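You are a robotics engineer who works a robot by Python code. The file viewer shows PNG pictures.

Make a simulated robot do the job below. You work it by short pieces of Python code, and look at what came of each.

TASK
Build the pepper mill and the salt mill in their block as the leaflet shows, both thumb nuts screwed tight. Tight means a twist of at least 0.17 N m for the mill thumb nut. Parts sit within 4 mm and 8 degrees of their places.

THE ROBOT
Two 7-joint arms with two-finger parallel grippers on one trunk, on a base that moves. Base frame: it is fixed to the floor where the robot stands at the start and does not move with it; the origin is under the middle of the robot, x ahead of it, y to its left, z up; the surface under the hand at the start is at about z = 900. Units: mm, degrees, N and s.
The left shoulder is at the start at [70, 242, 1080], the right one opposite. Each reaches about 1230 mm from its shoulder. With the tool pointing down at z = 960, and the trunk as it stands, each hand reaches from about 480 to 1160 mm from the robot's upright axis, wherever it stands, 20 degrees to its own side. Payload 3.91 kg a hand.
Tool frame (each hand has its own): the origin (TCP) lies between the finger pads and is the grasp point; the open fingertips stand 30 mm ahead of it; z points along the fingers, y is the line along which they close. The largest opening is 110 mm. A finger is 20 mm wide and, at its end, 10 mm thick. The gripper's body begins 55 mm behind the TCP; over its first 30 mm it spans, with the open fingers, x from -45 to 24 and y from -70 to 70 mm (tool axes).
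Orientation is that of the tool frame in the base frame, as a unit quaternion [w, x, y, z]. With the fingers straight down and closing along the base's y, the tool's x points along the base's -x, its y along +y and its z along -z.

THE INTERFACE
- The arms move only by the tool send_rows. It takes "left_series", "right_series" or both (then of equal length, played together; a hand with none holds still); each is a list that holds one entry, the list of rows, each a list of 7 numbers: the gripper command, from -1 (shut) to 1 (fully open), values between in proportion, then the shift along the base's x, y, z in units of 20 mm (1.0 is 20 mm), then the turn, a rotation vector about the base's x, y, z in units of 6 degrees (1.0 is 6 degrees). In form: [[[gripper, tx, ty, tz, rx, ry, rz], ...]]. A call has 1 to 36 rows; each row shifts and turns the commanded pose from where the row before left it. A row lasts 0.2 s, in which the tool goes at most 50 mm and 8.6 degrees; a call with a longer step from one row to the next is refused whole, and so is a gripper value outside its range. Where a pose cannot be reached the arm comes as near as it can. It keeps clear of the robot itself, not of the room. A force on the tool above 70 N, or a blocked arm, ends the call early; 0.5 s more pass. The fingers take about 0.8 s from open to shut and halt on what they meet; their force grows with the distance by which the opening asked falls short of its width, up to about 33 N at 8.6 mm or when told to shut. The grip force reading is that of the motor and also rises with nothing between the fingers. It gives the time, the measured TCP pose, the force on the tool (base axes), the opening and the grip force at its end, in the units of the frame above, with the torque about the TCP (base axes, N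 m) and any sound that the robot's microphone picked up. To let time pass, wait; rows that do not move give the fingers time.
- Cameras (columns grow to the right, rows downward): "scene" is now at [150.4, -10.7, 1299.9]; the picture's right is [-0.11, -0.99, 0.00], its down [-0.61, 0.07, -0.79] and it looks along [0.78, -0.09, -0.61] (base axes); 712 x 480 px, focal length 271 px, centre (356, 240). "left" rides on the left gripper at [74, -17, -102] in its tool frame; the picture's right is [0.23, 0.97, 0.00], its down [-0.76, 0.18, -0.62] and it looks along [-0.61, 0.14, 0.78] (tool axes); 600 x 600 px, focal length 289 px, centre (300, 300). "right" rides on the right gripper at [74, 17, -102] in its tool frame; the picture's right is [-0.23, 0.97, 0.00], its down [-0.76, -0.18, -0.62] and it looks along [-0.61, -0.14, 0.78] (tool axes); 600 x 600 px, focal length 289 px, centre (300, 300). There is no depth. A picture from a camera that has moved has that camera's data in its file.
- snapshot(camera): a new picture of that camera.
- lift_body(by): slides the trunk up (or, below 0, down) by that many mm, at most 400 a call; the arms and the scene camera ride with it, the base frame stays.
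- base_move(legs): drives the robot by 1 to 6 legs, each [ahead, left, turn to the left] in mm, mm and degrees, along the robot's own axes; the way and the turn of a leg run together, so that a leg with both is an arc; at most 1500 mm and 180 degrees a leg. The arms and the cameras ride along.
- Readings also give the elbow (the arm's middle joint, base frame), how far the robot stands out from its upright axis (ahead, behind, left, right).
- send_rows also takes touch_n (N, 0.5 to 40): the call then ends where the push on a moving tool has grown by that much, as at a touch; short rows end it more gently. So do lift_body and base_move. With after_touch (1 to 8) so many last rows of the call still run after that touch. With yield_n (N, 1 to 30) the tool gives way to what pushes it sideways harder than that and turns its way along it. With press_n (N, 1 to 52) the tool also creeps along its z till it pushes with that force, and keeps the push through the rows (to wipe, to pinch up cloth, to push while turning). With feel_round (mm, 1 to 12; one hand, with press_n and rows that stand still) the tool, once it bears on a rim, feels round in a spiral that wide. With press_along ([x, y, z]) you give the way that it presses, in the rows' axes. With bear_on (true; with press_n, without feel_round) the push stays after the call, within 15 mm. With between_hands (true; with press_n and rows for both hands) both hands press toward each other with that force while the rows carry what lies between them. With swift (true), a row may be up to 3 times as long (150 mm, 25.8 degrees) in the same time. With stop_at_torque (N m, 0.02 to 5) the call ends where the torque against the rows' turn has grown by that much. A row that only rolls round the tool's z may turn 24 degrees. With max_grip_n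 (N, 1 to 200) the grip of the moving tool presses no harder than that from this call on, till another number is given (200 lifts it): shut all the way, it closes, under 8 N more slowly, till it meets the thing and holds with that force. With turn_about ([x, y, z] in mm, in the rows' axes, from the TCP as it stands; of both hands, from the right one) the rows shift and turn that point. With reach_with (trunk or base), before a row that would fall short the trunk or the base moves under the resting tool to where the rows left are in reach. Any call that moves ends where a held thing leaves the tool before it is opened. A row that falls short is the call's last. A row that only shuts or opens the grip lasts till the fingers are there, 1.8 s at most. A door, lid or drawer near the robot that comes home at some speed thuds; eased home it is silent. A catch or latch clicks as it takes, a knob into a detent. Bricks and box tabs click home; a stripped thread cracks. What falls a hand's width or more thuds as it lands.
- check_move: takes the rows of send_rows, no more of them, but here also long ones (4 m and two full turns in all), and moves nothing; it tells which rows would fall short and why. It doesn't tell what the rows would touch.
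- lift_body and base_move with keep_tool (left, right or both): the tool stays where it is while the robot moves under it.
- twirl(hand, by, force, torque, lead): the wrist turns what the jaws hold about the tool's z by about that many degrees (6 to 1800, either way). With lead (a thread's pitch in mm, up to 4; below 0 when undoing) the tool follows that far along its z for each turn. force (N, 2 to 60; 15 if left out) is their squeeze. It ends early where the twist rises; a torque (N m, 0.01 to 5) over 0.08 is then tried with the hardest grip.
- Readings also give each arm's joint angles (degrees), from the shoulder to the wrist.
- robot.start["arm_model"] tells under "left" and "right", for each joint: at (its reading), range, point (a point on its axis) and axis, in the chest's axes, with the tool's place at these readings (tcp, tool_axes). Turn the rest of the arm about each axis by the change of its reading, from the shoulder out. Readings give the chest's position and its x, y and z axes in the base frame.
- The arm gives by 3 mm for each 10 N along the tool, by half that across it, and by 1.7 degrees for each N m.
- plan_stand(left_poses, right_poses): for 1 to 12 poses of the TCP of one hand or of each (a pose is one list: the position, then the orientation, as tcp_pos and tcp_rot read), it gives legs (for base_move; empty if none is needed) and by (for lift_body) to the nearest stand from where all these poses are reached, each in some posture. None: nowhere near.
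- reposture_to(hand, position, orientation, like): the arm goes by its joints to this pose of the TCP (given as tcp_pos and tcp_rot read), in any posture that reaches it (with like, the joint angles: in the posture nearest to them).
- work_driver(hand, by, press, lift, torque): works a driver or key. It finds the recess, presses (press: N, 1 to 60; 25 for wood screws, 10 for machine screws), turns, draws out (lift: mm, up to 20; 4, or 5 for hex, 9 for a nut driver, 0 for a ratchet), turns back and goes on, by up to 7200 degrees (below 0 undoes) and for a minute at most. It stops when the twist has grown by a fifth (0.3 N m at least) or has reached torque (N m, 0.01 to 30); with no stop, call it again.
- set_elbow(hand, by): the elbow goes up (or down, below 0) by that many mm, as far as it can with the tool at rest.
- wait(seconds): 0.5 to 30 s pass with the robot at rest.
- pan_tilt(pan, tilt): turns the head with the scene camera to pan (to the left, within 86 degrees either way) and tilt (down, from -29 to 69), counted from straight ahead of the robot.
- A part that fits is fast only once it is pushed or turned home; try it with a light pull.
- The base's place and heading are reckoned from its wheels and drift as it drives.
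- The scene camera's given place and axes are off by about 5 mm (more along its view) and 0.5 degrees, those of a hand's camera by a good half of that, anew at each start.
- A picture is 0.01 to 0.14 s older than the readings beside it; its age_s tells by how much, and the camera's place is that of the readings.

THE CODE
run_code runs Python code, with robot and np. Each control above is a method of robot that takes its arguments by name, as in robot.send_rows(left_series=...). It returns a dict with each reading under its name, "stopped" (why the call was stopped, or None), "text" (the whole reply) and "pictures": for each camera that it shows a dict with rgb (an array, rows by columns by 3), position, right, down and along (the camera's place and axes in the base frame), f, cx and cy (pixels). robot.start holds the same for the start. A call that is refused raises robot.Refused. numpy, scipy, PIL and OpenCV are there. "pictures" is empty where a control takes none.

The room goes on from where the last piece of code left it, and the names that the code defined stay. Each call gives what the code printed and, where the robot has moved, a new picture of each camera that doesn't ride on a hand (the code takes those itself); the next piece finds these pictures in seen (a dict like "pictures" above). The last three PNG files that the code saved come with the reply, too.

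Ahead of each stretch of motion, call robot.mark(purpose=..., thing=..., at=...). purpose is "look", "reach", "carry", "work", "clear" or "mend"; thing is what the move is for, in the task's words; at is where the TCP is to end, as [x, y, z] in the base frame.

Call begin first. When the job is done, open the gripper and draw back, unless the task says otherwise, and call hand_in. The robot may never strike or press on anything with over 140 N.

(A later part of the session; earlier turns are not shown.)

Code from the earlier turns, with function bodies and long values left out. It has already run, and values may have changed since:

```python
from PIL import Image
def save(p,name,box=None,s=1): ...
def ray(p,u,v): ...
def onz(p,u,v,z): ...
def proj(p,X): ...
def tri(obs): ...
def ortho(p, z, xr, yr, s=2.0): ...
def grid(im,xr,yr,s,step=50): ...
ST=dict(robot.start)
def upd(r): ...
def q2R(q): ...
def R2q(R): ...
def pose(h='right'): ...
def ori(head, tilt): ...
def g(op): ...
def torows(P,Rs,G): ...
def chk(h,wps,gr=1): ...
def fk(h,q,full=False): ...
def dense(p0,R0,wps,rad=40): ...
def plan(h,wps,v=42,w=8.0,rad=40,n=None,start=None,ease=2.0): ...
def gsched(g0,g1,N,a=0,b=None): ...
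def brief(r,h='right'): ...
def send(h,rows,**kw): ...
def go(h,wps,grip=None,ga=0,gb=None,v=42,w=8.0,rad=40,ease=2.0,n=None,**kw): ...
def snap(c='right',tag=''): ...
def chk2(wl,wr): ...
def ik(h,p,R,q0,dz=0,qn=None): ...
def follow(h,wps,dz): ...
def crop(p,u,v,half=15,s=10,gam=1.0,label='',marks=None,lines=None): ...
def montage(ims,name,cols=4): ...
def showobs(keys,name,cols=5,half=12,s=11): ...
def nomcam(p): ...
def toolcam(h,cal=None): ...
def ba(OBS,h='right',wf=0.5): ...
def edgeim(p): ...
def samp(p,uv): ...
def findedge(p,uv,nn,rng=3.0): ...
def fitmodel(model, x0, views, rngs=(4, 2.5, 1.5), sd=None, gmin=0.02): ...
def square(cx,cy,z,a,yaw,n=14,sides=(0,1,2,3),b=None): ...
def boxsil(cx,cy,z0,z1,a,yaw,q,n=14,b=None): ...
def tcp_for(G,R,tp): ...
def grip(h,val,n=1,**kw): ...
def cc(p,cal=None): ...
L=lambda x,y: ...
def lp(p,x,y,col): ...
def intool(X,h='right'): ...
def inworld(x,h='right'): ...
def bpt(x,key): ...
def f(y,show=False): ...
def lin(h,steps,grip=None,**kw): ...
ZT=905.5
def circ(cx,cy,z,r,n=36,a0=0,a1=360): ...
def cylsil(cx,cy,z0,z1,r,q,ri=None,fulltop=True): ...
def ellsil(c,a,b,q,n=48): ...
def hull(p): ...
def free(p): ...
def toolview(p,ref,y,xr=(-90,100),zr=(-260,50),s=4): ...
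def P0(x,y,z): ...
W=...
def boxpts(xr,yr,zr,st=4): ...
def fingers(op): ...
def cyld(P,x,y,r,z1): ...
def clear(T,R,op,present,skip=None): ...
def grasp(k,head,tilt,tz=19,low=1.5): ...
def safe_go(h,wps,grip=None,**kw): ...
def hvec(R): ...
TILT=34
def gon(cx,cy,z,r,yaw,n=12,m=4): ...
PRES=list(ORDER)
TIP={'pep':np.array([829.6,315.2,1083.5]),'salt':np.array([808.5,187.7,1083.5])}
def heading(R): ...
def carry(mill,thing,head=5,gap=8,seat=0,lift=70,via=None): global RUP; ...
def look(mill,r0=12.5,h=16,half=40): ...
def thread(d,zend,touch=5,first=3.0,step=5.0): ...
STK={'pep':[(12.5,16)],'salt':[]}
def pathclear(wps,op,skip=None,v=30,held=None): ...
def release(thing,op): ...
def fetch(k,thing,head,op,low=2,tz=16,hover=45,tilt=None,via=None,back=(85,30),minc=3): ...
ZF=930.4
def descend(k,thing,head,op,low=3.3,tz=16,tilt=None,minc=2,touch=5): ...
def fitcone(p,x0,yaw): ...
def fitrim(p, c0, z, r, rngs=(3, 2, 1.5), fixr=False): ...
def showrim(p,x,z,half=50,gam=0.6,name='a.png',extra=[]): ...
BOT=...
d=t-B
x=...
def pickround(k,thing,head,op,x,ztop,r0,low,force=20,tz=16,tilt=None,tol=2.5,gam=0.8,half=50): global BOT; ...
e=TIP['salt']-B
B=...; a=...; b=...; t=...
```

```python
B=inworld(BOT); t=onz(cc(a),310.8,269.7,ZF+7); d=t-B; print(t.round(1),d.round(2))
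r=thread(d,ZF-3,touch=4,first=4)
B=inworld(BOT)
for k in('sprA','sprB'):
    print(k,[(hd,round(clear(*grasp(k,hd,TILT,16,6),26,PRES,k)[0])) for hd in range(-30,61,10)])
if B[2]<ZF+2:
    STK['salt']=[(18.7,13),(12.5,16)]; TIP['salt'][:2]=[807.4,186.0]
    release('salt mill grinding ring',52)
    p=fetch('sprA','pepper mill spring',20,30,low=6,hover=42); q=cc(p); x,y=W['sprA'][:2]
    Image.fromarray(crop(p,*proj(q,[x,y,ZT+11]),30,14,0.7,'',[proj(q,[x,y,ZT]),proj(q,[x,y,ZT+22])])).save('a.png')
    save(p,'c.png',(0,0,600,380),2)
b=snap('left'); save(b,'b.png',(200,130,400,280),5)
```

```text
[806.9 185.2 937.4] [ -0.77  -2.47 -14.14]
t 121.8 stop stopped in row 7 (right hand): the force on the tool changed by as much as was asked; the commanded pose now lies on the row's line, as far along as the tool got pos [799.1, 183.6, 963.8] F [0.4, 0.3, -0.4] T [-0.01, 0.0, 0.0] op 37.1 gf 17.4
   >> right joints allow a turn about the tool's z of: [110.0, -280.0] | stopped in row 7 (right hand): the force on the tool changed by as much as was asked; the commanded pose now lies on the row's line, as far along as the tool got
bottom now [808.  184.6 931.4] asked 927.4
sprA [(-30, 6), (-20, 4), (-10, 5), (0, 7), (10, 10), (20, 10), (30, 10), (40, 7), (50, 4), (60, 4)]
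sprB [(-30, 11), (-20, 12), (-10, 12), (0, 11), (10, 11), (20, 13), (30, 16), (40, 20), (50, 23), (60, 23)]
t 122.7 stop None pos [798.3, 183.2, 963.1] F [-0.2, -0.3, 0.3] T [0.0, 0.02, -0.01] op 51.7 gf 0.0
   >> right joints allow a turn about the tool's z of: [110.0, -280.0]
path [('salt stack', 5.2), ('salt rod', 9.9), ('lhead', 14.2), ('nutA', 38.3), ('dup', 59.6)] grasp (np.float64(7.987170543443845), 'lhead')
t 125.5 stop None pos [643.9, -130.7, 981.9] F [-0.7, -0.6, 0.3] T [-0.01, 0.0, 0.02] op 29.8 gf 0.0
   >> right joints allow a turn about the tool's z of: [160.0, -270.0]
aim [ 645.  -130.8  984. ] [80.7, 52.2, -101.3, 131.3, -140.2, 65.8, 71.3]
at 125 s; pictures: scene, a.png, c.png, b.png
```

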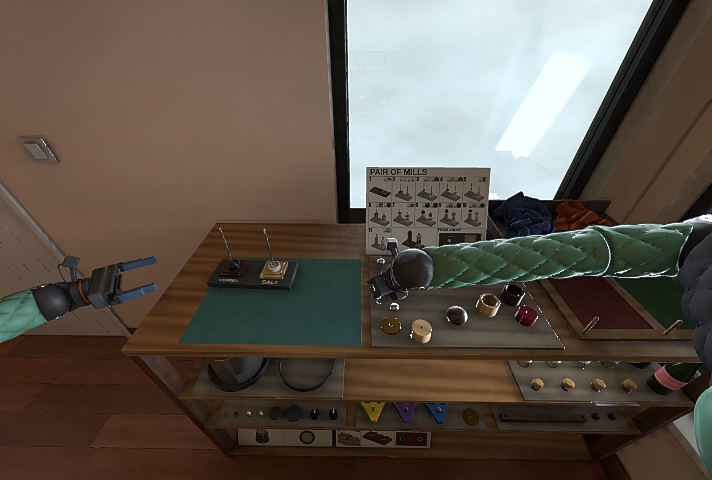

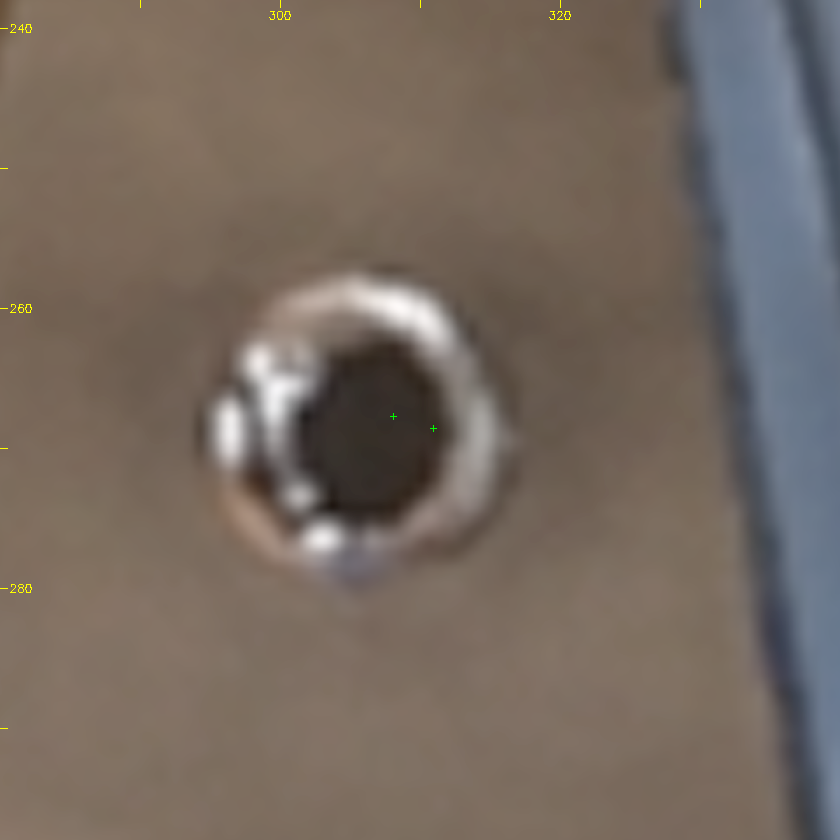

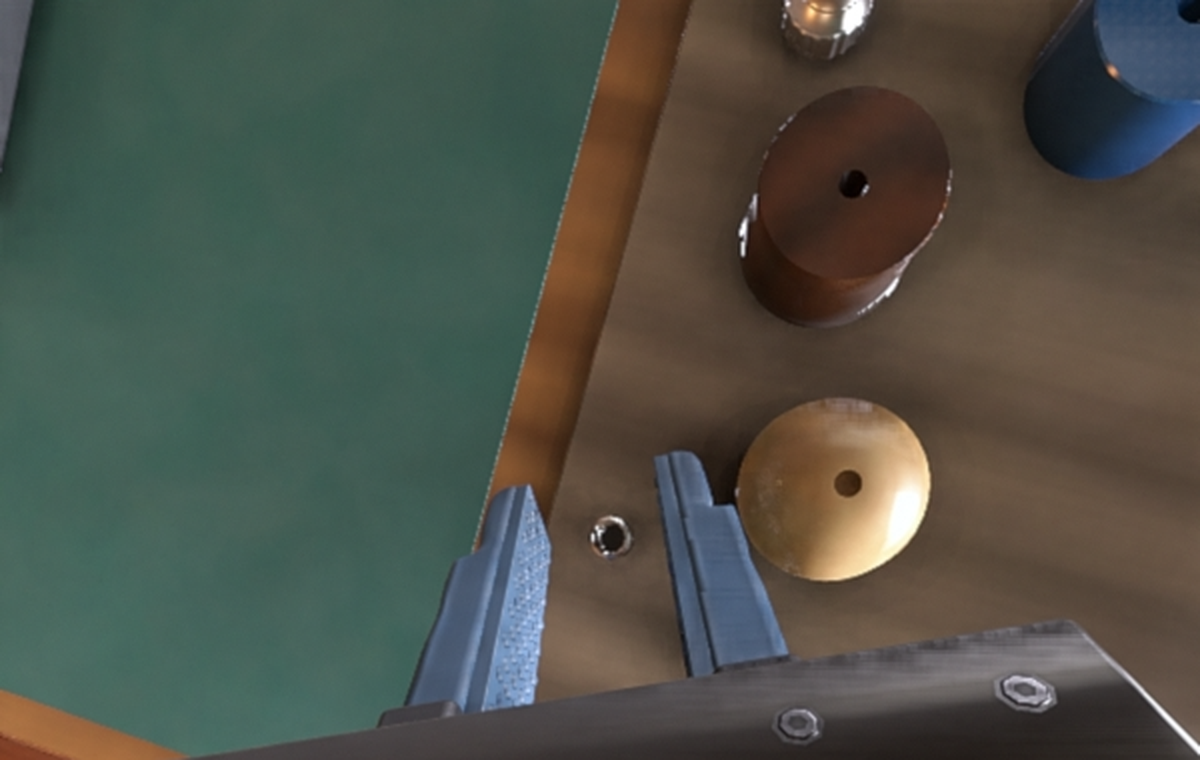

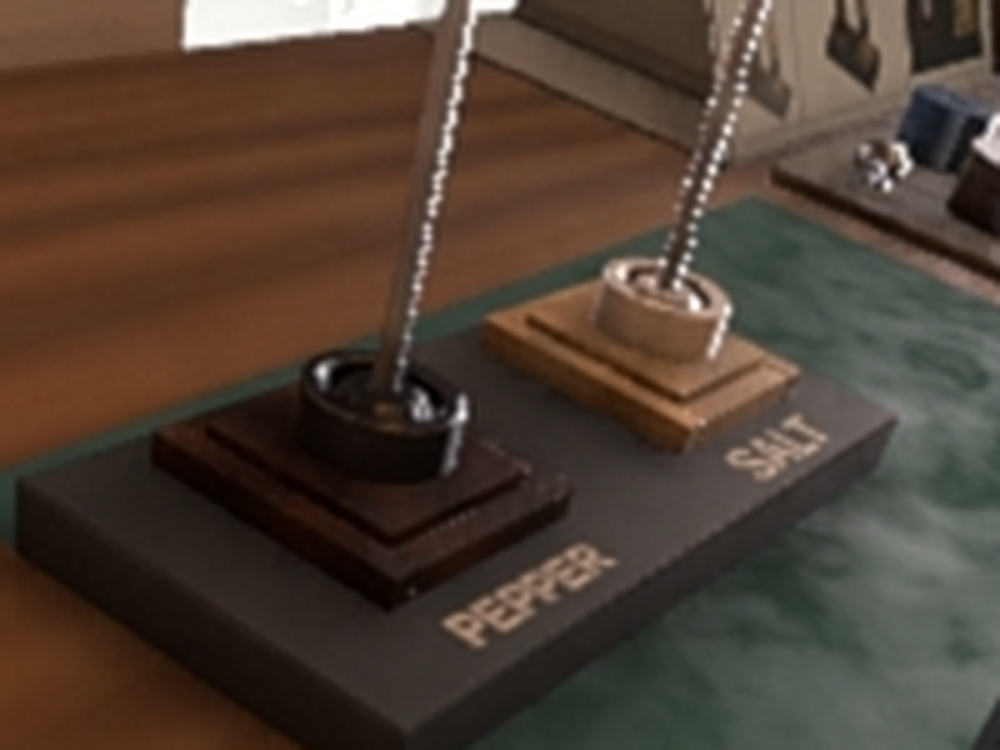

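```python
c0=onz(q,305.7,268.7,ZT+13); print(c0.round(1)); W['sprA'][:2]=c0[:2]
r=descend('sprA','pepper mill spring',20,25,low=6.5)
p=snap('right','at sprA'); q=cc(p); x=fitrim(p,c0,ZT+15,6.6,rngs=(5,3,2),fixr=True); e=intool([x[0],x[1],ZT+6.5+17.2]); print('in tool',e.round(1),'low',inworld([-10,0,30]).round(1))
i0=showrim(p,x,ZT+15,25,0.7,None)
if not r['stopped'] and abs(e[1])<3 and abs(e[0])<3:
    r=send('right',[[-1,0,0,0,0,0,0]],max_grip_n=10)
    p=snap('right','sprA held'); q=cc(p); e[1]=-0.3; c0=inworld(e)
    x=[c0[0],c0[1],6.4]
montage([i0,showrim(p,x,ZT+20,25,0.7,None,extra=[proj(q,circ(x[0],x[1],ZT,4.3)[0])])],'a.png',2)
```

```text
[ 652.7 -125.4  918.5]
clear (np.float64(12.86321296644001), 'lhead')
t 127.7 stop None pos [645.0, -127.1, 944.1] F [0.1, -0.4, 0.1] T [0.0, 0.0, -0.01] op 25.5 gf 0.0
   >> right joints allow a turn about the tool's z of: [160.0, -280.0]
aim [ 644.3 -128.5  942.5]
rim [ 652.52 -124.93    6.59] 0.615
in tool [-1.7  0.6 16.7] low [ 652.7 -124.1  913.6]
t 129.2 stop None pos [646.2, -129.2, 945.5] F [-0.1, -0.7, -1.3] T [0.0, -0.04, -0.01] op 12.1 gf 11.4
   >> right joints allow a turn about the tool's z of: [160.0, -280.0]
at 129 s; pictures: scene, a.png
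```

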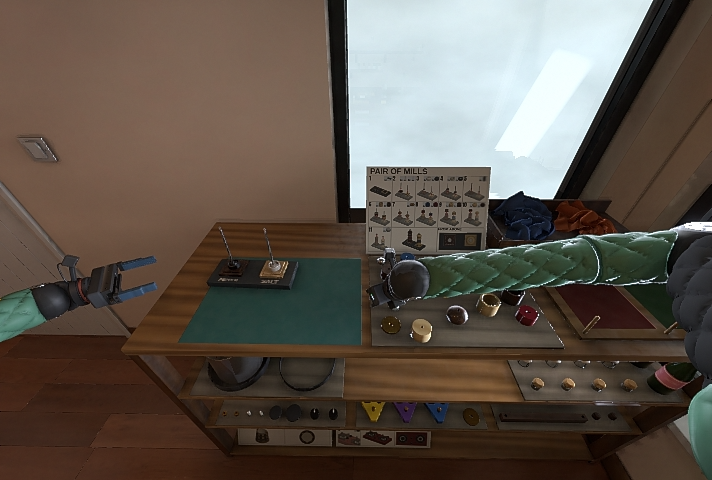

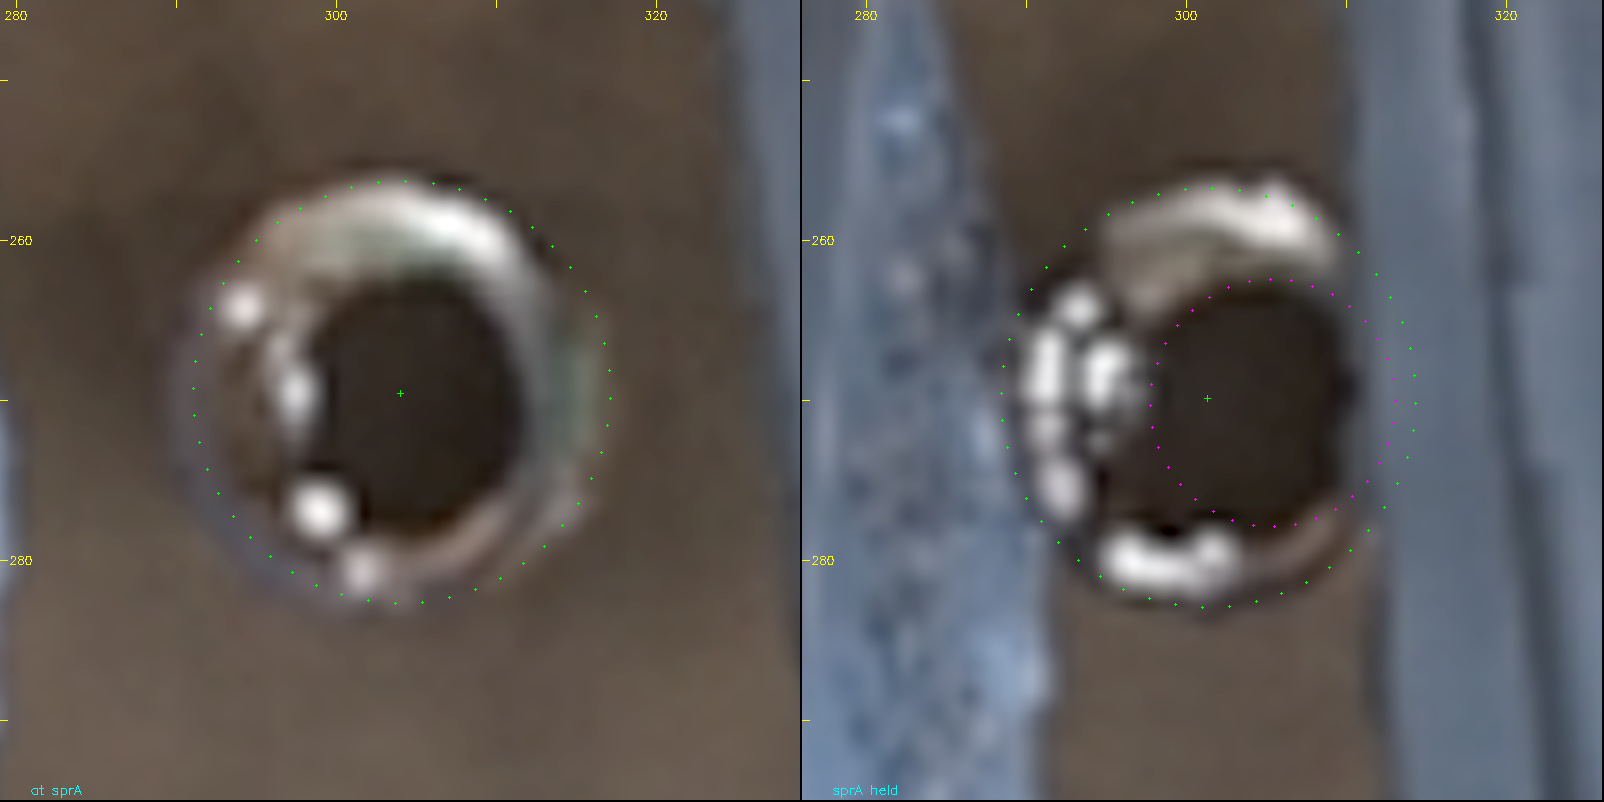

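```python
BOT=intool([x[0],x[1],ZT+1.0]); print(BOT.round(1)); PRES.remove('sprA')
carry('pep','pepper mill spring',head=5,gap=8,lift=90)
a,b=look('pep',6.4,20,25)
```

```text
[-15.1  -0.3  36.8]
t 132.7 stop None pos [820.8, 314.8, 1127.7] F [0.5, -0.3, -0.5] T [0.02, 0.01, 0.01] op 12.1 gf 10.8
   >> right joints allow a turn about the tool's z of: [120.0, -260.0]
aim [ 822.5  313.6 1130.5] bottom-tip [-1.7  1.3  5.2] lean [ 0.03 -0.25] [89.6, -1.3, -91.1, 82.2, -124.2, 82.2, 81.4]
at 133 s; pictures: scene, a.png
```

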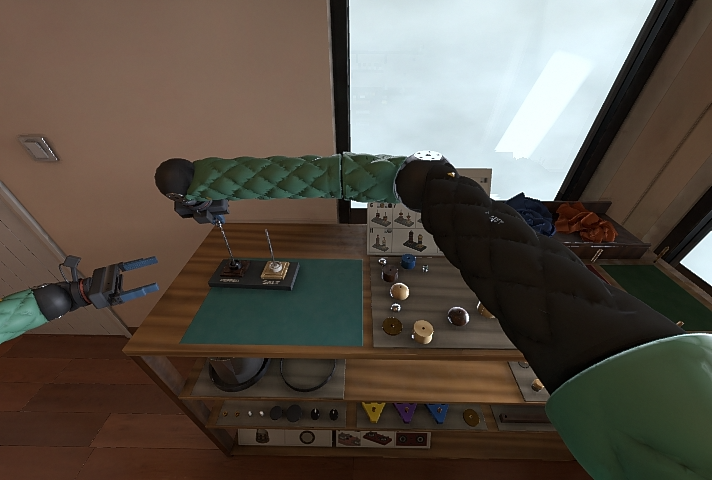

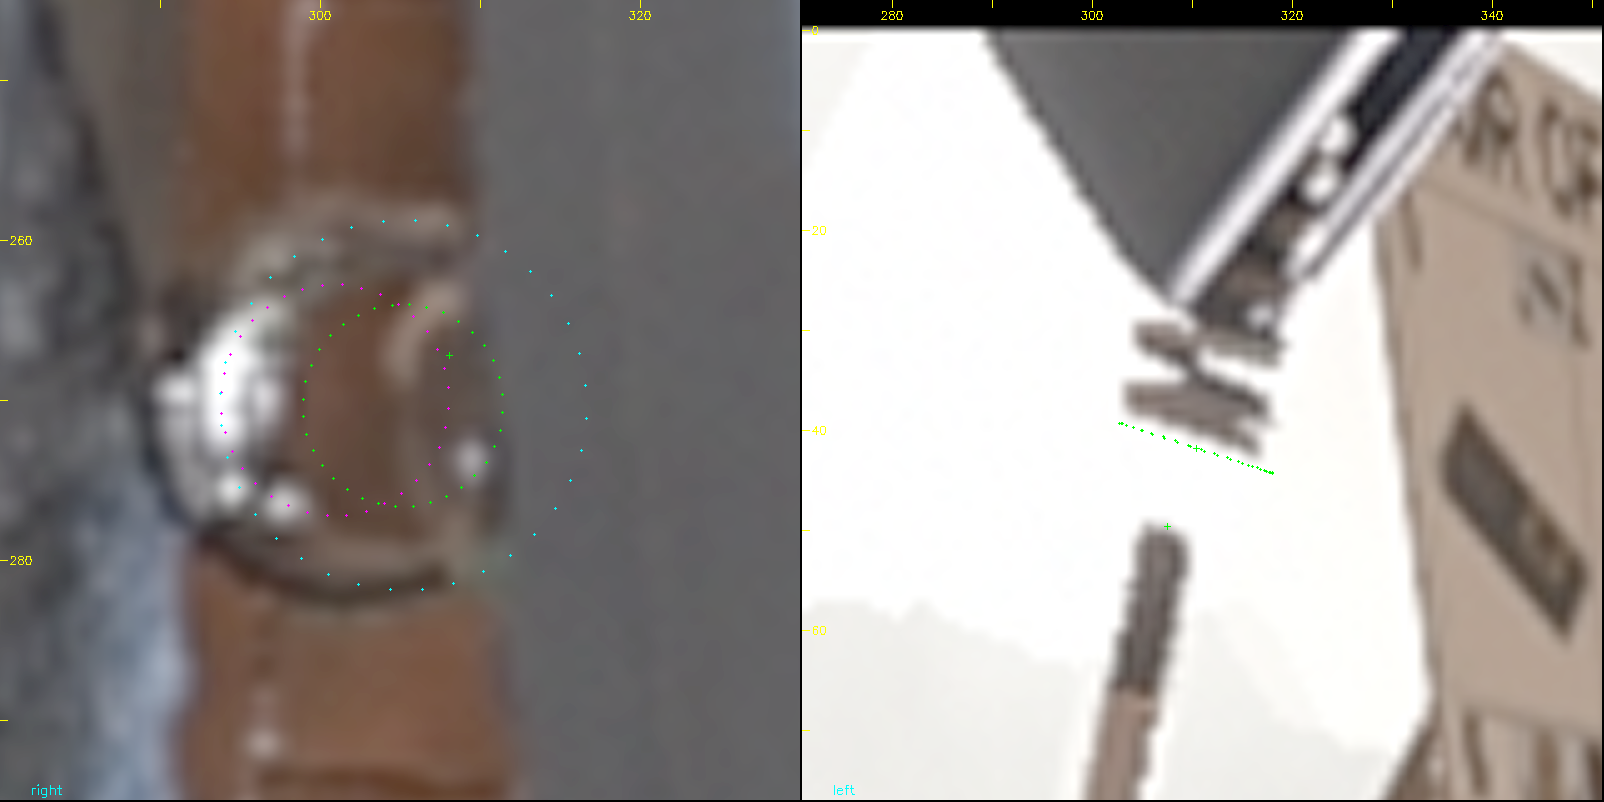

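```python
B=inworld(BOT); t=onz(cc(a),309.1,267.7,1083.2); d=t-B; print(t.round(1),d.round(2))
r=thread(d+[0.2,0,0],ZF+10,touch=3,first=2.5)
B=inworld(BOT); print('above foot',B[2]-ZF)
b=snap('left'); a=snap('right','spring down'); i1=crop(b,285,200,50,8,0.6); i2=crop(a,300,268,50,8,0.6)
montage([i1,i2],'b.png',2)
if B[2]<ZF+18.5 and r['stopped']:
    STK['pep']=[(18.7,13),(6.5,38)]
    release('pepper mill spring',30)
    p=fetch('sprB','salt mill spring',25,30,low=6,hover=45); q=cc(p); x,y=W['sprB'][:2]
    Image.fromarray(crop(p,*proj(q,[x,y,ZT+11]),30,14,0.7,'',[proj(q,[x,y,ZT]),proj(q,[x,y,ZT+22])])).save('a.png')
    b=snap('left'); save(b,'c.png',(200,130,400,280),5)
```

```text
[ 830.   314.1 1083.2] [ 1.38 -1.85 -5.5 ]
t 139.9 stop stopped in row 32 (right hand): the force on the tool changed by as much as was asked; the commanded pose now lies on the row's line, as far along as the tool got pos [822.6, 313.3, 982.3] F [-0.7, 0.0, 0.7] T [0.0, -0.03, 0.01] op 12.1 gf 10.5
   >> right joints allow a turn about the tool's z of: [110.0, -270.0] | stopped in row 32 (right hand): the force on the tool changed by as much as was asked; the commanded pose now lies on the row's line, as far along as the tool got
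bottom now [830.6 314.4 943.3] asked 940.4
above foot 12.934529208721074
t 140.6 stop None pos [823.0, 312.9, 982.2] F [-0.6, -0.4, -0.6] T [-0.01, 0.01, -0.01] op 30.0 gf 0.0
   >> right joints allow a turn about the tool's z of: [110.0, -270.0]
path [('pep stack', 7.5), ('pep rod', 11.0), ('salt rod', 34.0), ('blue', 34.7), ('dup', 46.0)] grasp (np.float64(14.332693842048677), 'blue')
t 145.5 stop None pos [760.8, -301.8, 988.9] F [0.7, 0.3, -0.3] T [-0.01, -0.02, -0.02] op 30.0 gf 0.0
   >> right joints allow a turn about the tool's z of: [140.0, -230.0]
aim [ 761.1 -302.5  987. ] [87.2, 64.1, -103.7, 116.1, -120.0, 47.1, 38.7]
at 146 s; pictures: scene, b.png, a.png, c.png
```

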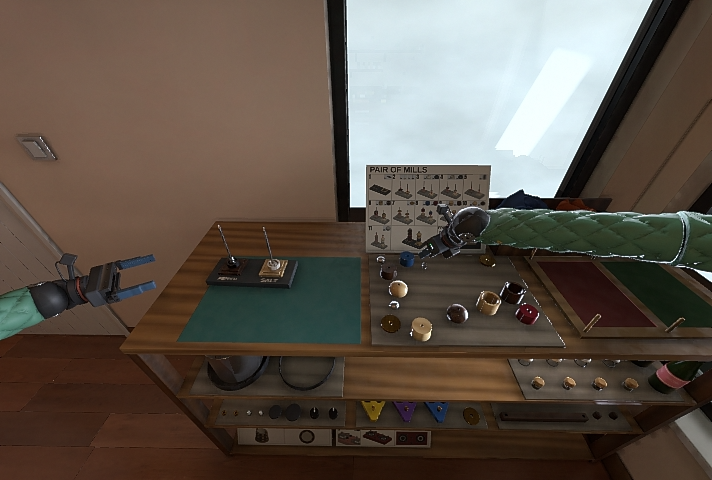

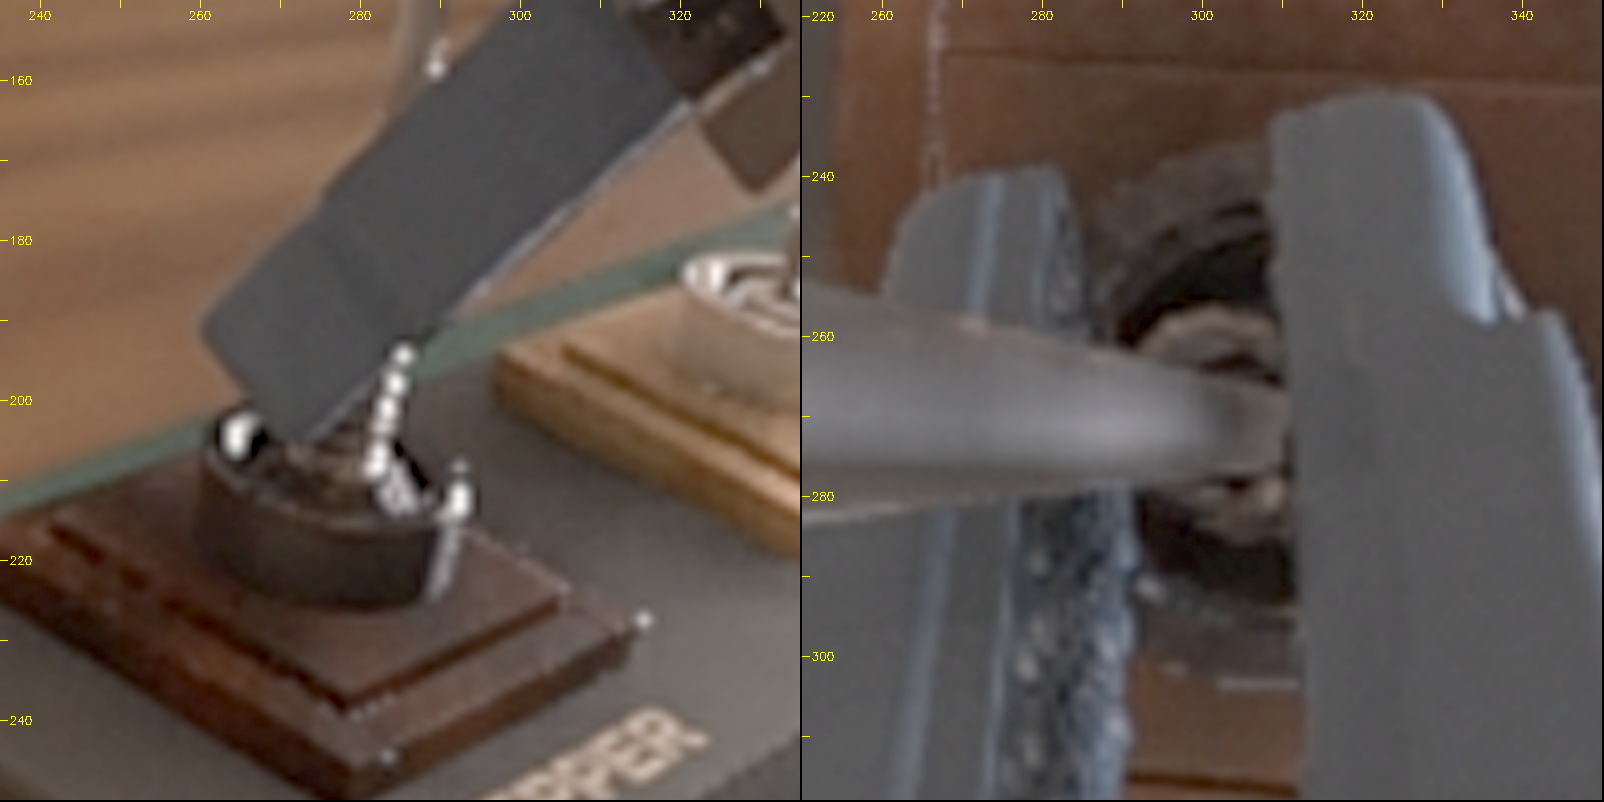

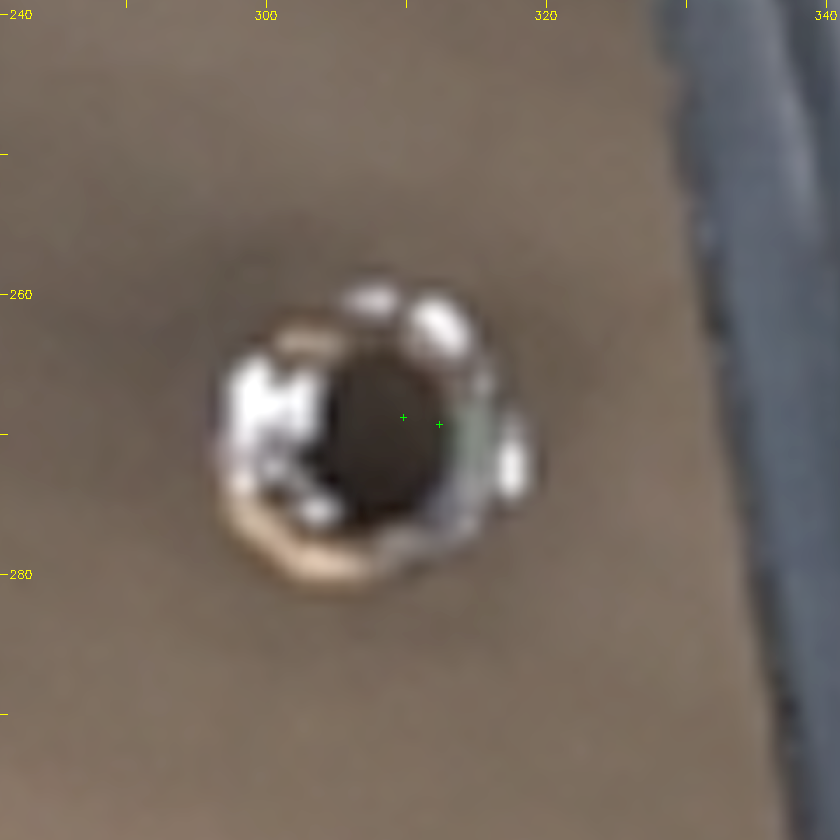

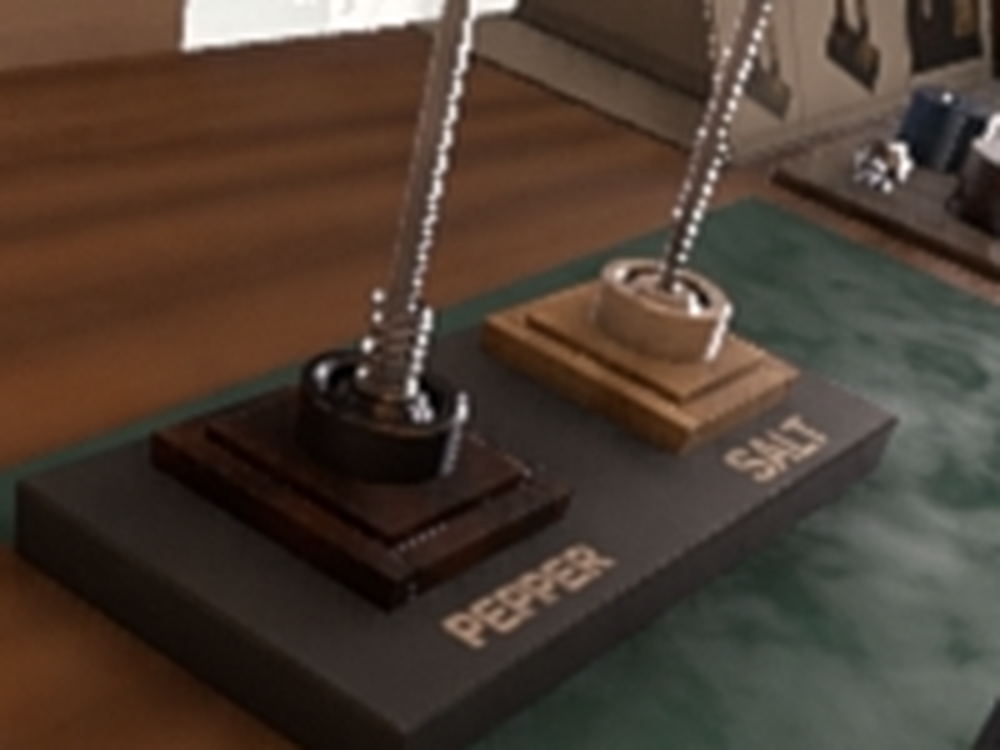

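```python
c0=onz(q,307.7,270.0,ZT+13); print(c0.round(1)); W['sprB'][:2]=c0[:2]
r=descend('sprB','salt mill spring',25,25,low=6.5)
p=snap('right','at sprB'); q=cc(p); x=fitrim(p,c0,ZT+15,6.6,rngs=(5,3,2),fixr=True); e=intool([x[0],x[1],ZT+6.5+17.2]); print('in tool',e.round(1),'low',inworld([-10,0,30]).round(1))
i0=showrim(p,x,ZT+15,25,0.7,None); montage([i0],'c.png',1)
assert not r['stopped'] and abs(e[1])<3.5 and abs(e[0])<3
r=send('right',[[-1,0,0,0,0,0,0]],max_grip_n=10)
p=snap('right','sprB held'); q=cc(p); e[1]=-0.3; c0=inworld(e); x=[c0[0],c0[1],6.4]
montage([i0,showrim(p,x,ZT+20,25,0.7,None,extra=[proj(q,circ(x[0],x[1],ZT,4.3)[0])])],'c.png',2)
assert abs(ST['right_opening']-12.1)<1
BOT=intool([x[0],x[1],ZT+1.0]); print(BOT.round(1)); PRES.remove('sprB')
carry('salt','salt mill spring',head=5,gap=8,lift=90)
a,b=look('salt',6.4,20,25)
```

```text
[ 768.1 -296.7  918.5]
clear (np.float64(14.574218315127517), 'blue')
t 148.0 stop None pos [761.6, -300.7, 940.9] F [0.7, -0.5, -0.2] T [-0.03, -0.04, 0.03] op 27.4 gf 0.1
   >> right joints allow a turn about the tool's z of: [140.0, -230.0]
aim [ 760.  -300.5  942.5]
rim [ 769.09 -298.16    6.59] 0.662
in tool [ 0.   0.9 14.1] low [ 769.2 -297.1  910.4]
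t 149.6 stop None pos [760.6, -300.6, 942.1] F [0.0, -0.4, -0.1] T [0.02, 0.01, 0.02] op 12.8 gf 9.4
   >> right joints allow a turn about the tool's z of: [140.0, -230.0]
[-13.3  -0.3  33.9]
t 153.4 stop None pos [799.1, 183.0, 1125.9] F [-0.5, 0.2, 0.1] T [0.0, 0.0, 0.0] op 12.8 gf 9.1
   >> right joints allow a turn about the tool's z of: [120.0, -270.0]
aim [ 799.6  185.  1127.1] bottom-tip [-0.3 -2.1  6.8] lean [-0.29  0.2 ] [93.8, 12.6, -94.8, 98.4, -121.4, 81.0, 84.9]
at 153 s; pictures: scene, c.png, a.png
```

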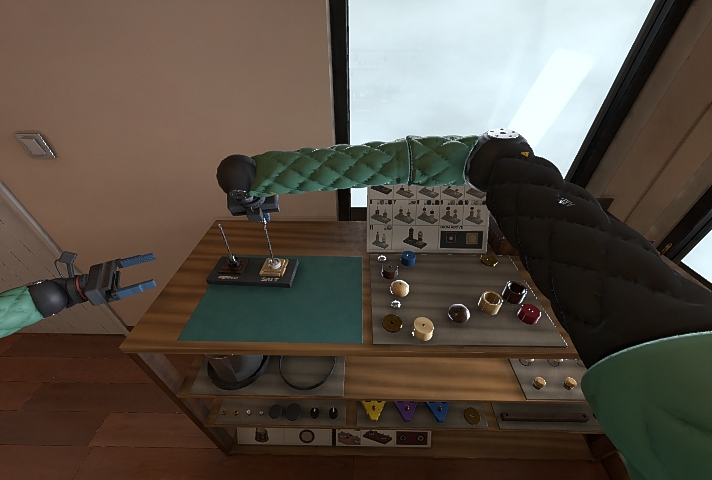

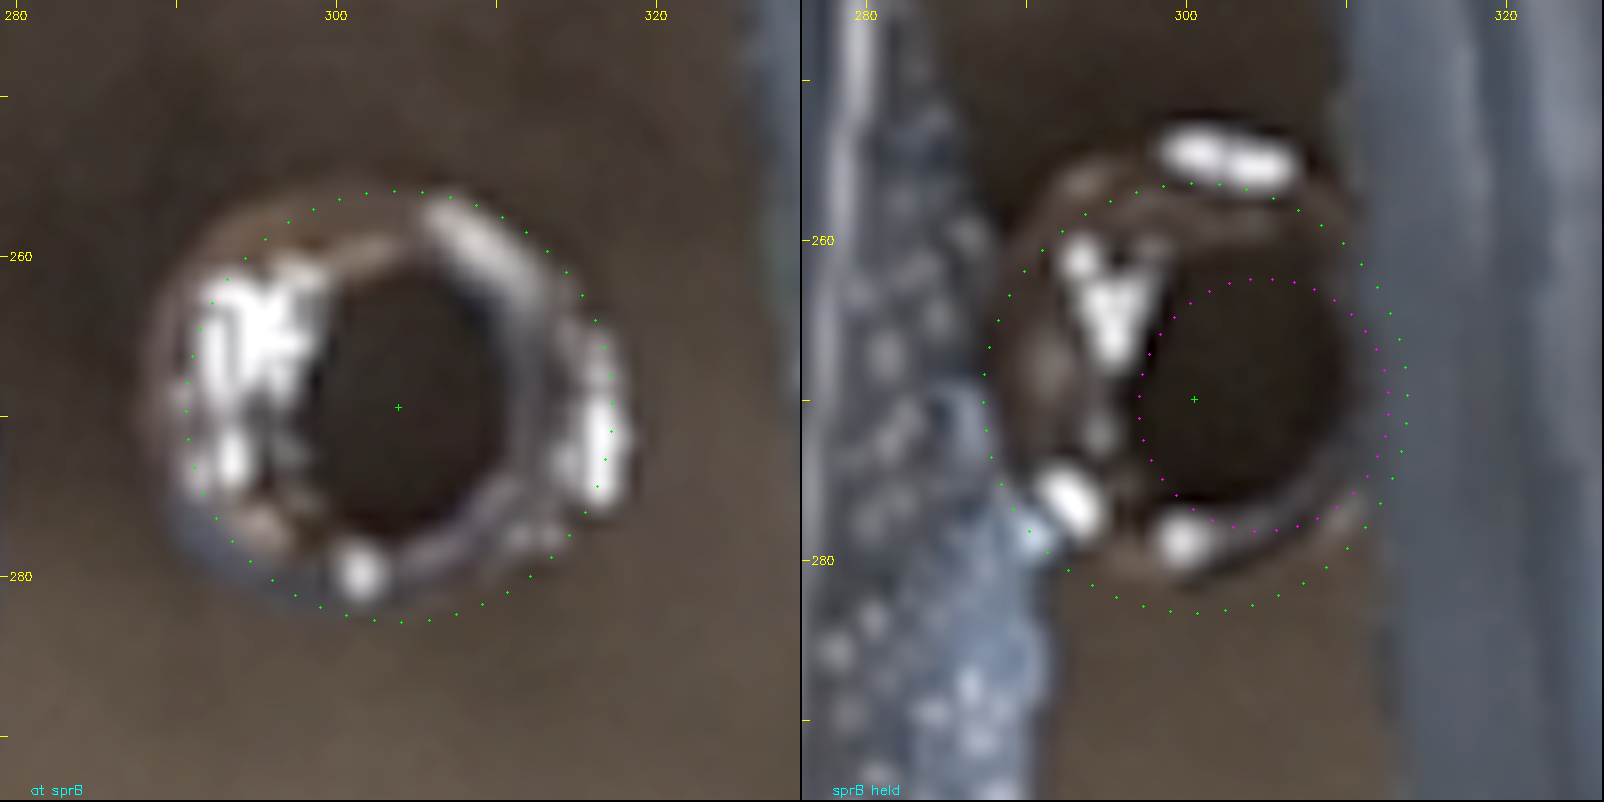

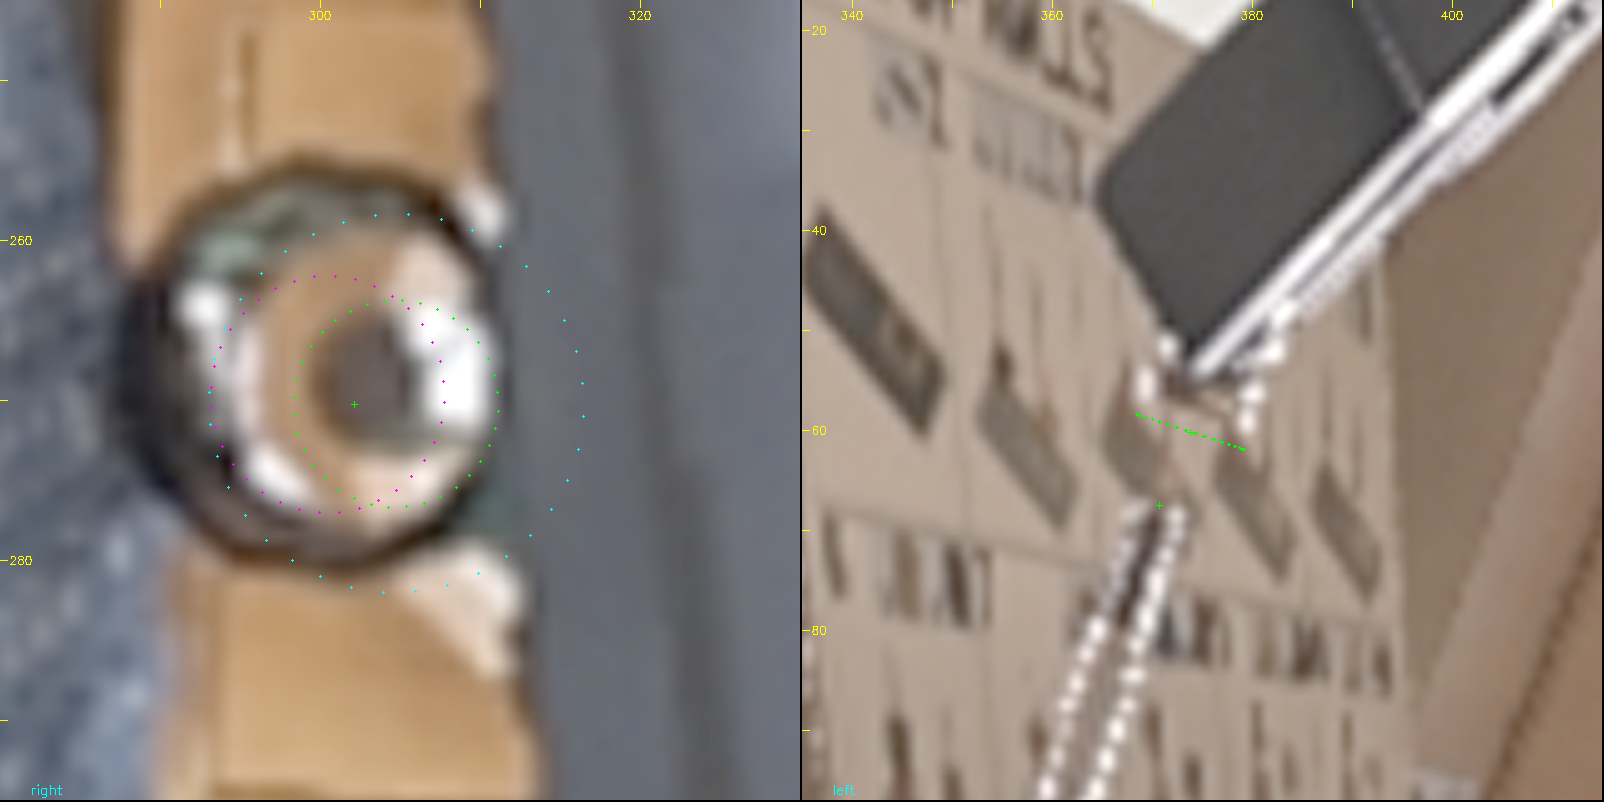

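```python
B=inworld(BOT); B=onz(cc(a),304.8,269.0,B[2]); BOT=intool(B); t=onz(cc(a),303.6,268.8,1083.2); d=t-B; print(t.round(1),d.round(2))
r=thread(d,ZF+9,touch=3,first=3)
B=inworld(BOT); print('above foot',B[2]-ZF)
for k in('dtube','ltube'):
    print(k,[(hd,round(clear(*grasp(k,hd,TILT,16,16),66,[j for j in PRES if k=='dtube' or j!='dtube'],k)[0])) for hd in range(-30,61,10)])
if B[2]<ZF+16 and r['stopped']:
    STK['salt']=[(18.7,13),(6.5,38)]
    release('salt mill spring',30)
    p=fetch('dtube','pepper mill lower body',12,68,low=16,hover=42,back=(85,40)); q=cc(p)
    x=fitrim(p,W['dtube'],ZT+40,26,rngs=(6,4,2,1.5)); showrim(p,x,ZT+40,66,0.6,extra=[proj(q,circ(x[0],x[1],ZT,20)[0])])
b=snap('left'); save(b,'c.png',(200,130,400,280),5)
```

```text
[ 808.2  185.1 1083.2] [ 0.4   1.38 -7.14]
t 160.6 stop stopped in row 32 (right hand): the force on the tool changed by as much as was asked; the commanded pose now lies on the row's line, as far along as the tool got pos [801.6, 185.9, 979.0] F [-0.3, -0.1, -0.8] T [0.04, -0.01, 0.03] op 12.8 gf 9.0
   >> right joints allow a turn about the tool's z of: [110.0, -280.0] | stopped in row 32 (right hand): the force on the tool changed by as much as was asked; the commanded pose now lies on the row's line, as far along as the tool got
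bottom now [810.3 186.6 943.4] asked 939.4
above foot 13.036322192137163
dtube [(-30, 22), (-20, 17), (-10, 15), (0, 15), (10, 17), (20, 18), (30, 19), (40, 19), (50, 12), (60, 6)]
ltube [(-30, 29), (-20, 25), (-10, 24), (0, 24), (10, 26), (20, 28), (30, 28), (40, 28), (50, 32), (60, 36)]
t 161.6 stop None pos [801.6, 186.0, 979.4] F [-0.8, -0.3, 0.1] T [0.02, 0.02, 0.01] op 29.7 gf 0.0
   >> right joints allow a turn about the tool's z of: [110.0, -280.0]
path [('salt rod', 13.8), ('salt stack', 16.0), ('ltube', 28.1), ('lhead', 49.1), ('dhead', 56.9)] grasp (np.float64(16.226240888599698), 'ltube')
t 166.3 stop None pos [608.5, -513.8, 994.6] F [-0.3, 0.2, 0.4] T [0.0, 0.04, 0.0] op 67.8 gf 0.1
   >> right joints allow a turn about the tool's z of: [140.0, -200.0]
aim [ 610.9 -511.6  994. ] [88.3, 92.4, -105.9, 126.2, -118.2, 45.1, 32.3]
rim [ 619.51 -508.37   25.47] 0.124
at 166 s; pictures: scene, a.png, c.png
```

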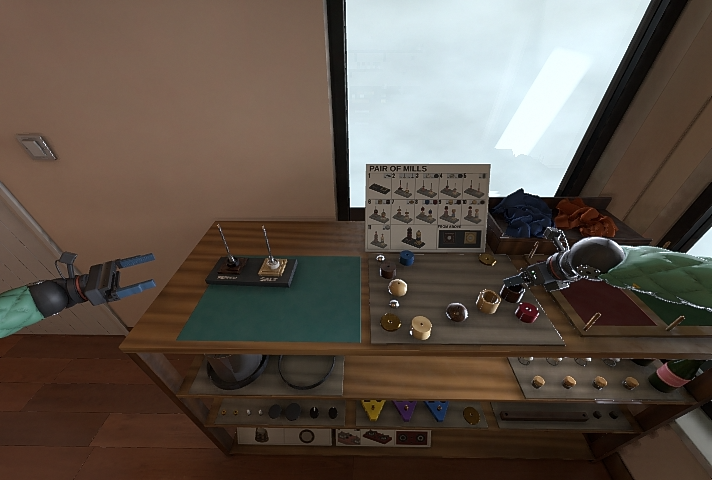

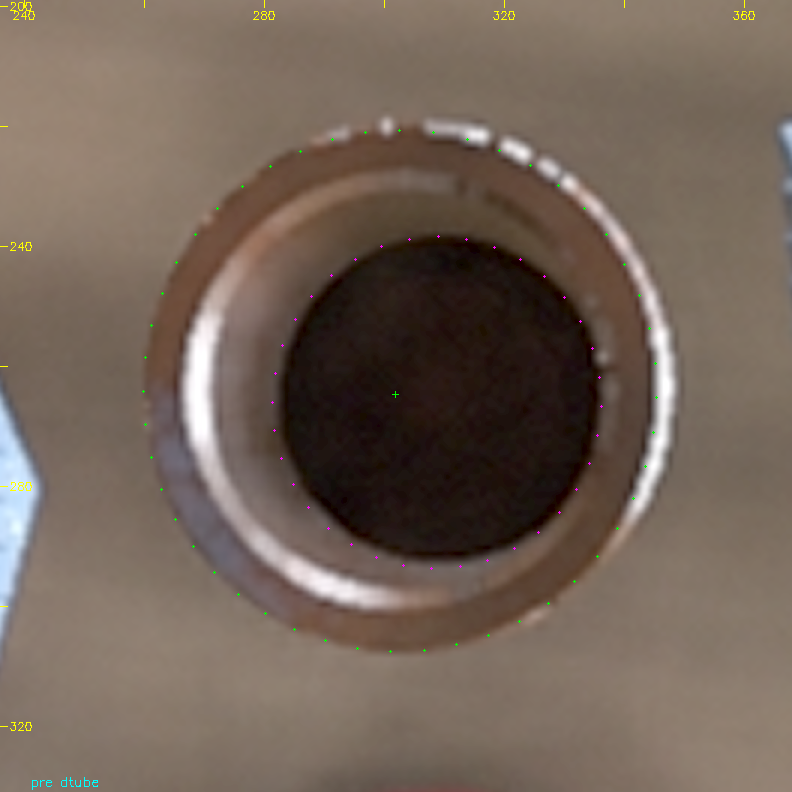

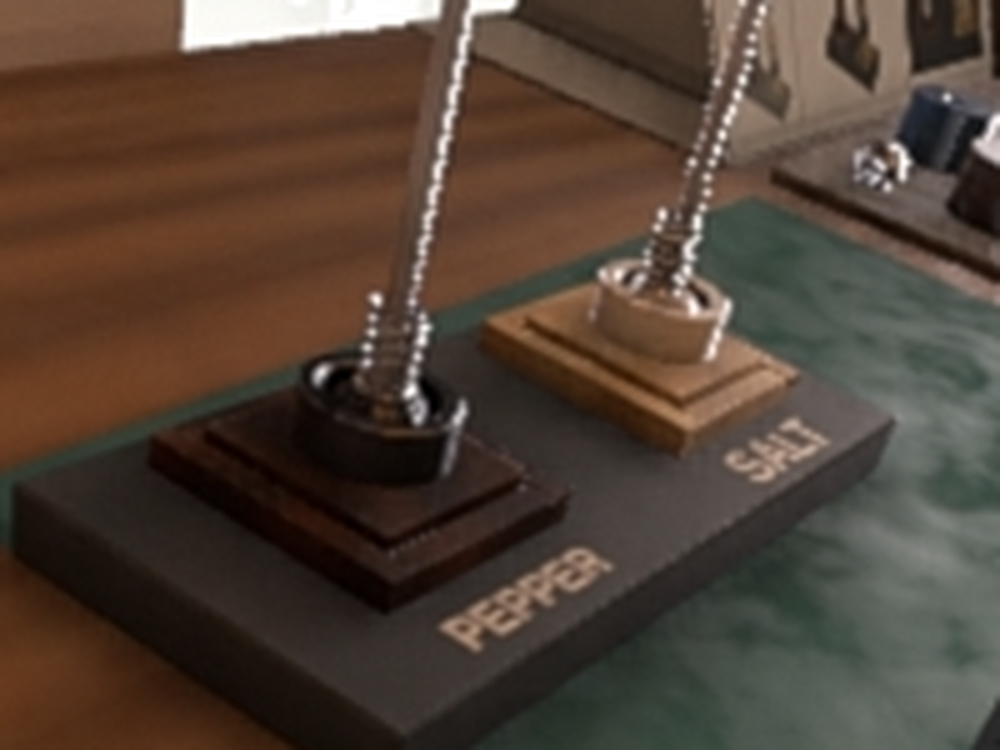

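```python
c0=onz(q,309.3,265.2,ZT+0.5); print(c0.round(1)); x=np.array([c0[0],c0[1],26])
p=pickround('dtube','pepper mill lower body',12,66,x,40,26,16,gam=0.6,half=66)
assert 49<ST['right_opening']<53
q=cc(p); B=inworld(BOT)
xb,e,E=fitmodel(lambda x,q:circ(x[0],x[1],ZT+0.5,x[2],60),[B[0],B[1],19.3],[(p,None)],rngs=(3,2,1.5),sd=[9,9,0.3]); print('bore bottom',xb.round(2),e,B.round(2))
BOT=intool([xb[0],xb[1],ZT+0.5]); print(BOT.round(1))
Image.fromarray(showrim(p,xb,ZT+0.5,66,0.6,None)).save('c.png')
carry('pep','pepper mill lower body',head=5,gap=12,lift=80)
def lower_tube(mill,gam):
    global a,b
    B=inworld(BOT); e=TIP[mill]-B
    assert np.hypot(*e[:2])<5 and 49<ST['right_opening']<53
    p0,R0=pose()
    r=go('right',[(p0+[e[0],e[1],ZF+20-B[2]],R0)],v=22,ease=2); print(inworld(BOT).round(1))
    a=snap('right','tube over ring'); b=snap('left'); B=inworld(BOT); qa=cc(a); qb=cc(b); t=np.array([*TIP[mill][:2],ZF])
    i1=crop(a,*proj(qa,B),44,9,gam,'right',[proj(qa,t+[0,0,13])],[proj(qa,circ(*B,19.4)[0]),proj(qa,circ(*(t+[0,0,13]),14.2)[0])])
    i2=crop(b,*proj(qb,B),40,10,gam,'left',[proj(qb,t),proj(qb,B)],[proj(qb,circ(*B,25.9)[0]),proj(qb,circ(*t,18.7)[0])])
    montage([i1,i2],'b.png',2)
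lower_tube('pep',0.45)
```

```text
[ 620.3 -509.   906. ]
clear (np.float64(16.680768510417554), 'ltube')
t 168.5 stop None pos [613.1, -510.2, 951.1] F [-0.3, -0.3, 0.4] T [-0.01, 0.01, 0.02] op 66.5 gf 0.1
   >> right joints allow a turn about the tool's z of: [130.0, -200.0]
aim [ 611.6 -510.9  952. ]
rim [ 620.73 -508.21   25.51] 0.171
in tool [-0.3 -0.4 14.7] low [ 621.2 -508.5  920.6]
t 169.7 stop None pos [611.7, -508.4, 950.5] F [0.0, -0.3, 0.7] T [-0.01, 0.0, 0.04] op 51.0 gf 18.7
   >> right joints allow a turn about the tool's z of: [130.0, -200.0]
rim [ 619.6  -505.75   25.59] 0.189
bottom in tool [-17.9  -1.1  41.6]
bore bottom [ 619.7  -506.18   19.76] 0.06811340897337975 [ 619.6  -505.75  906.  ]
[-17.9  -0.6  41.6]
t 175.6 stop None pos [821.8, 311.9, 1141.8] F [0.8, 0.0, -0.7] T [-0.02, 0.01, 0.0] op 50.9 gf 18.4
   >> right joints allow a turn about the tool's z of: [120.0, -260.0]
aim [ 822.1  313.4 1140. ] bottom-tip [-0.4 -1.3 13.8] lean [ 0.16 -0.17] [93.3, -1.0, -92.7, 82.4, -120.2, 81.2, 81.7]
t 177.8 stop None pos [823.4, 313.1, 994.7] F [-0.2, -0.1, 0.6] T [0.03, 0.0, 0.0] op 50.9 gf 18.3
   >> right joints allow a turn about the tool's z of: [110.0, -270.0]
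[831.6 314.5 950.2]
at 178 s; pictures: scene, c.png, b.png
```

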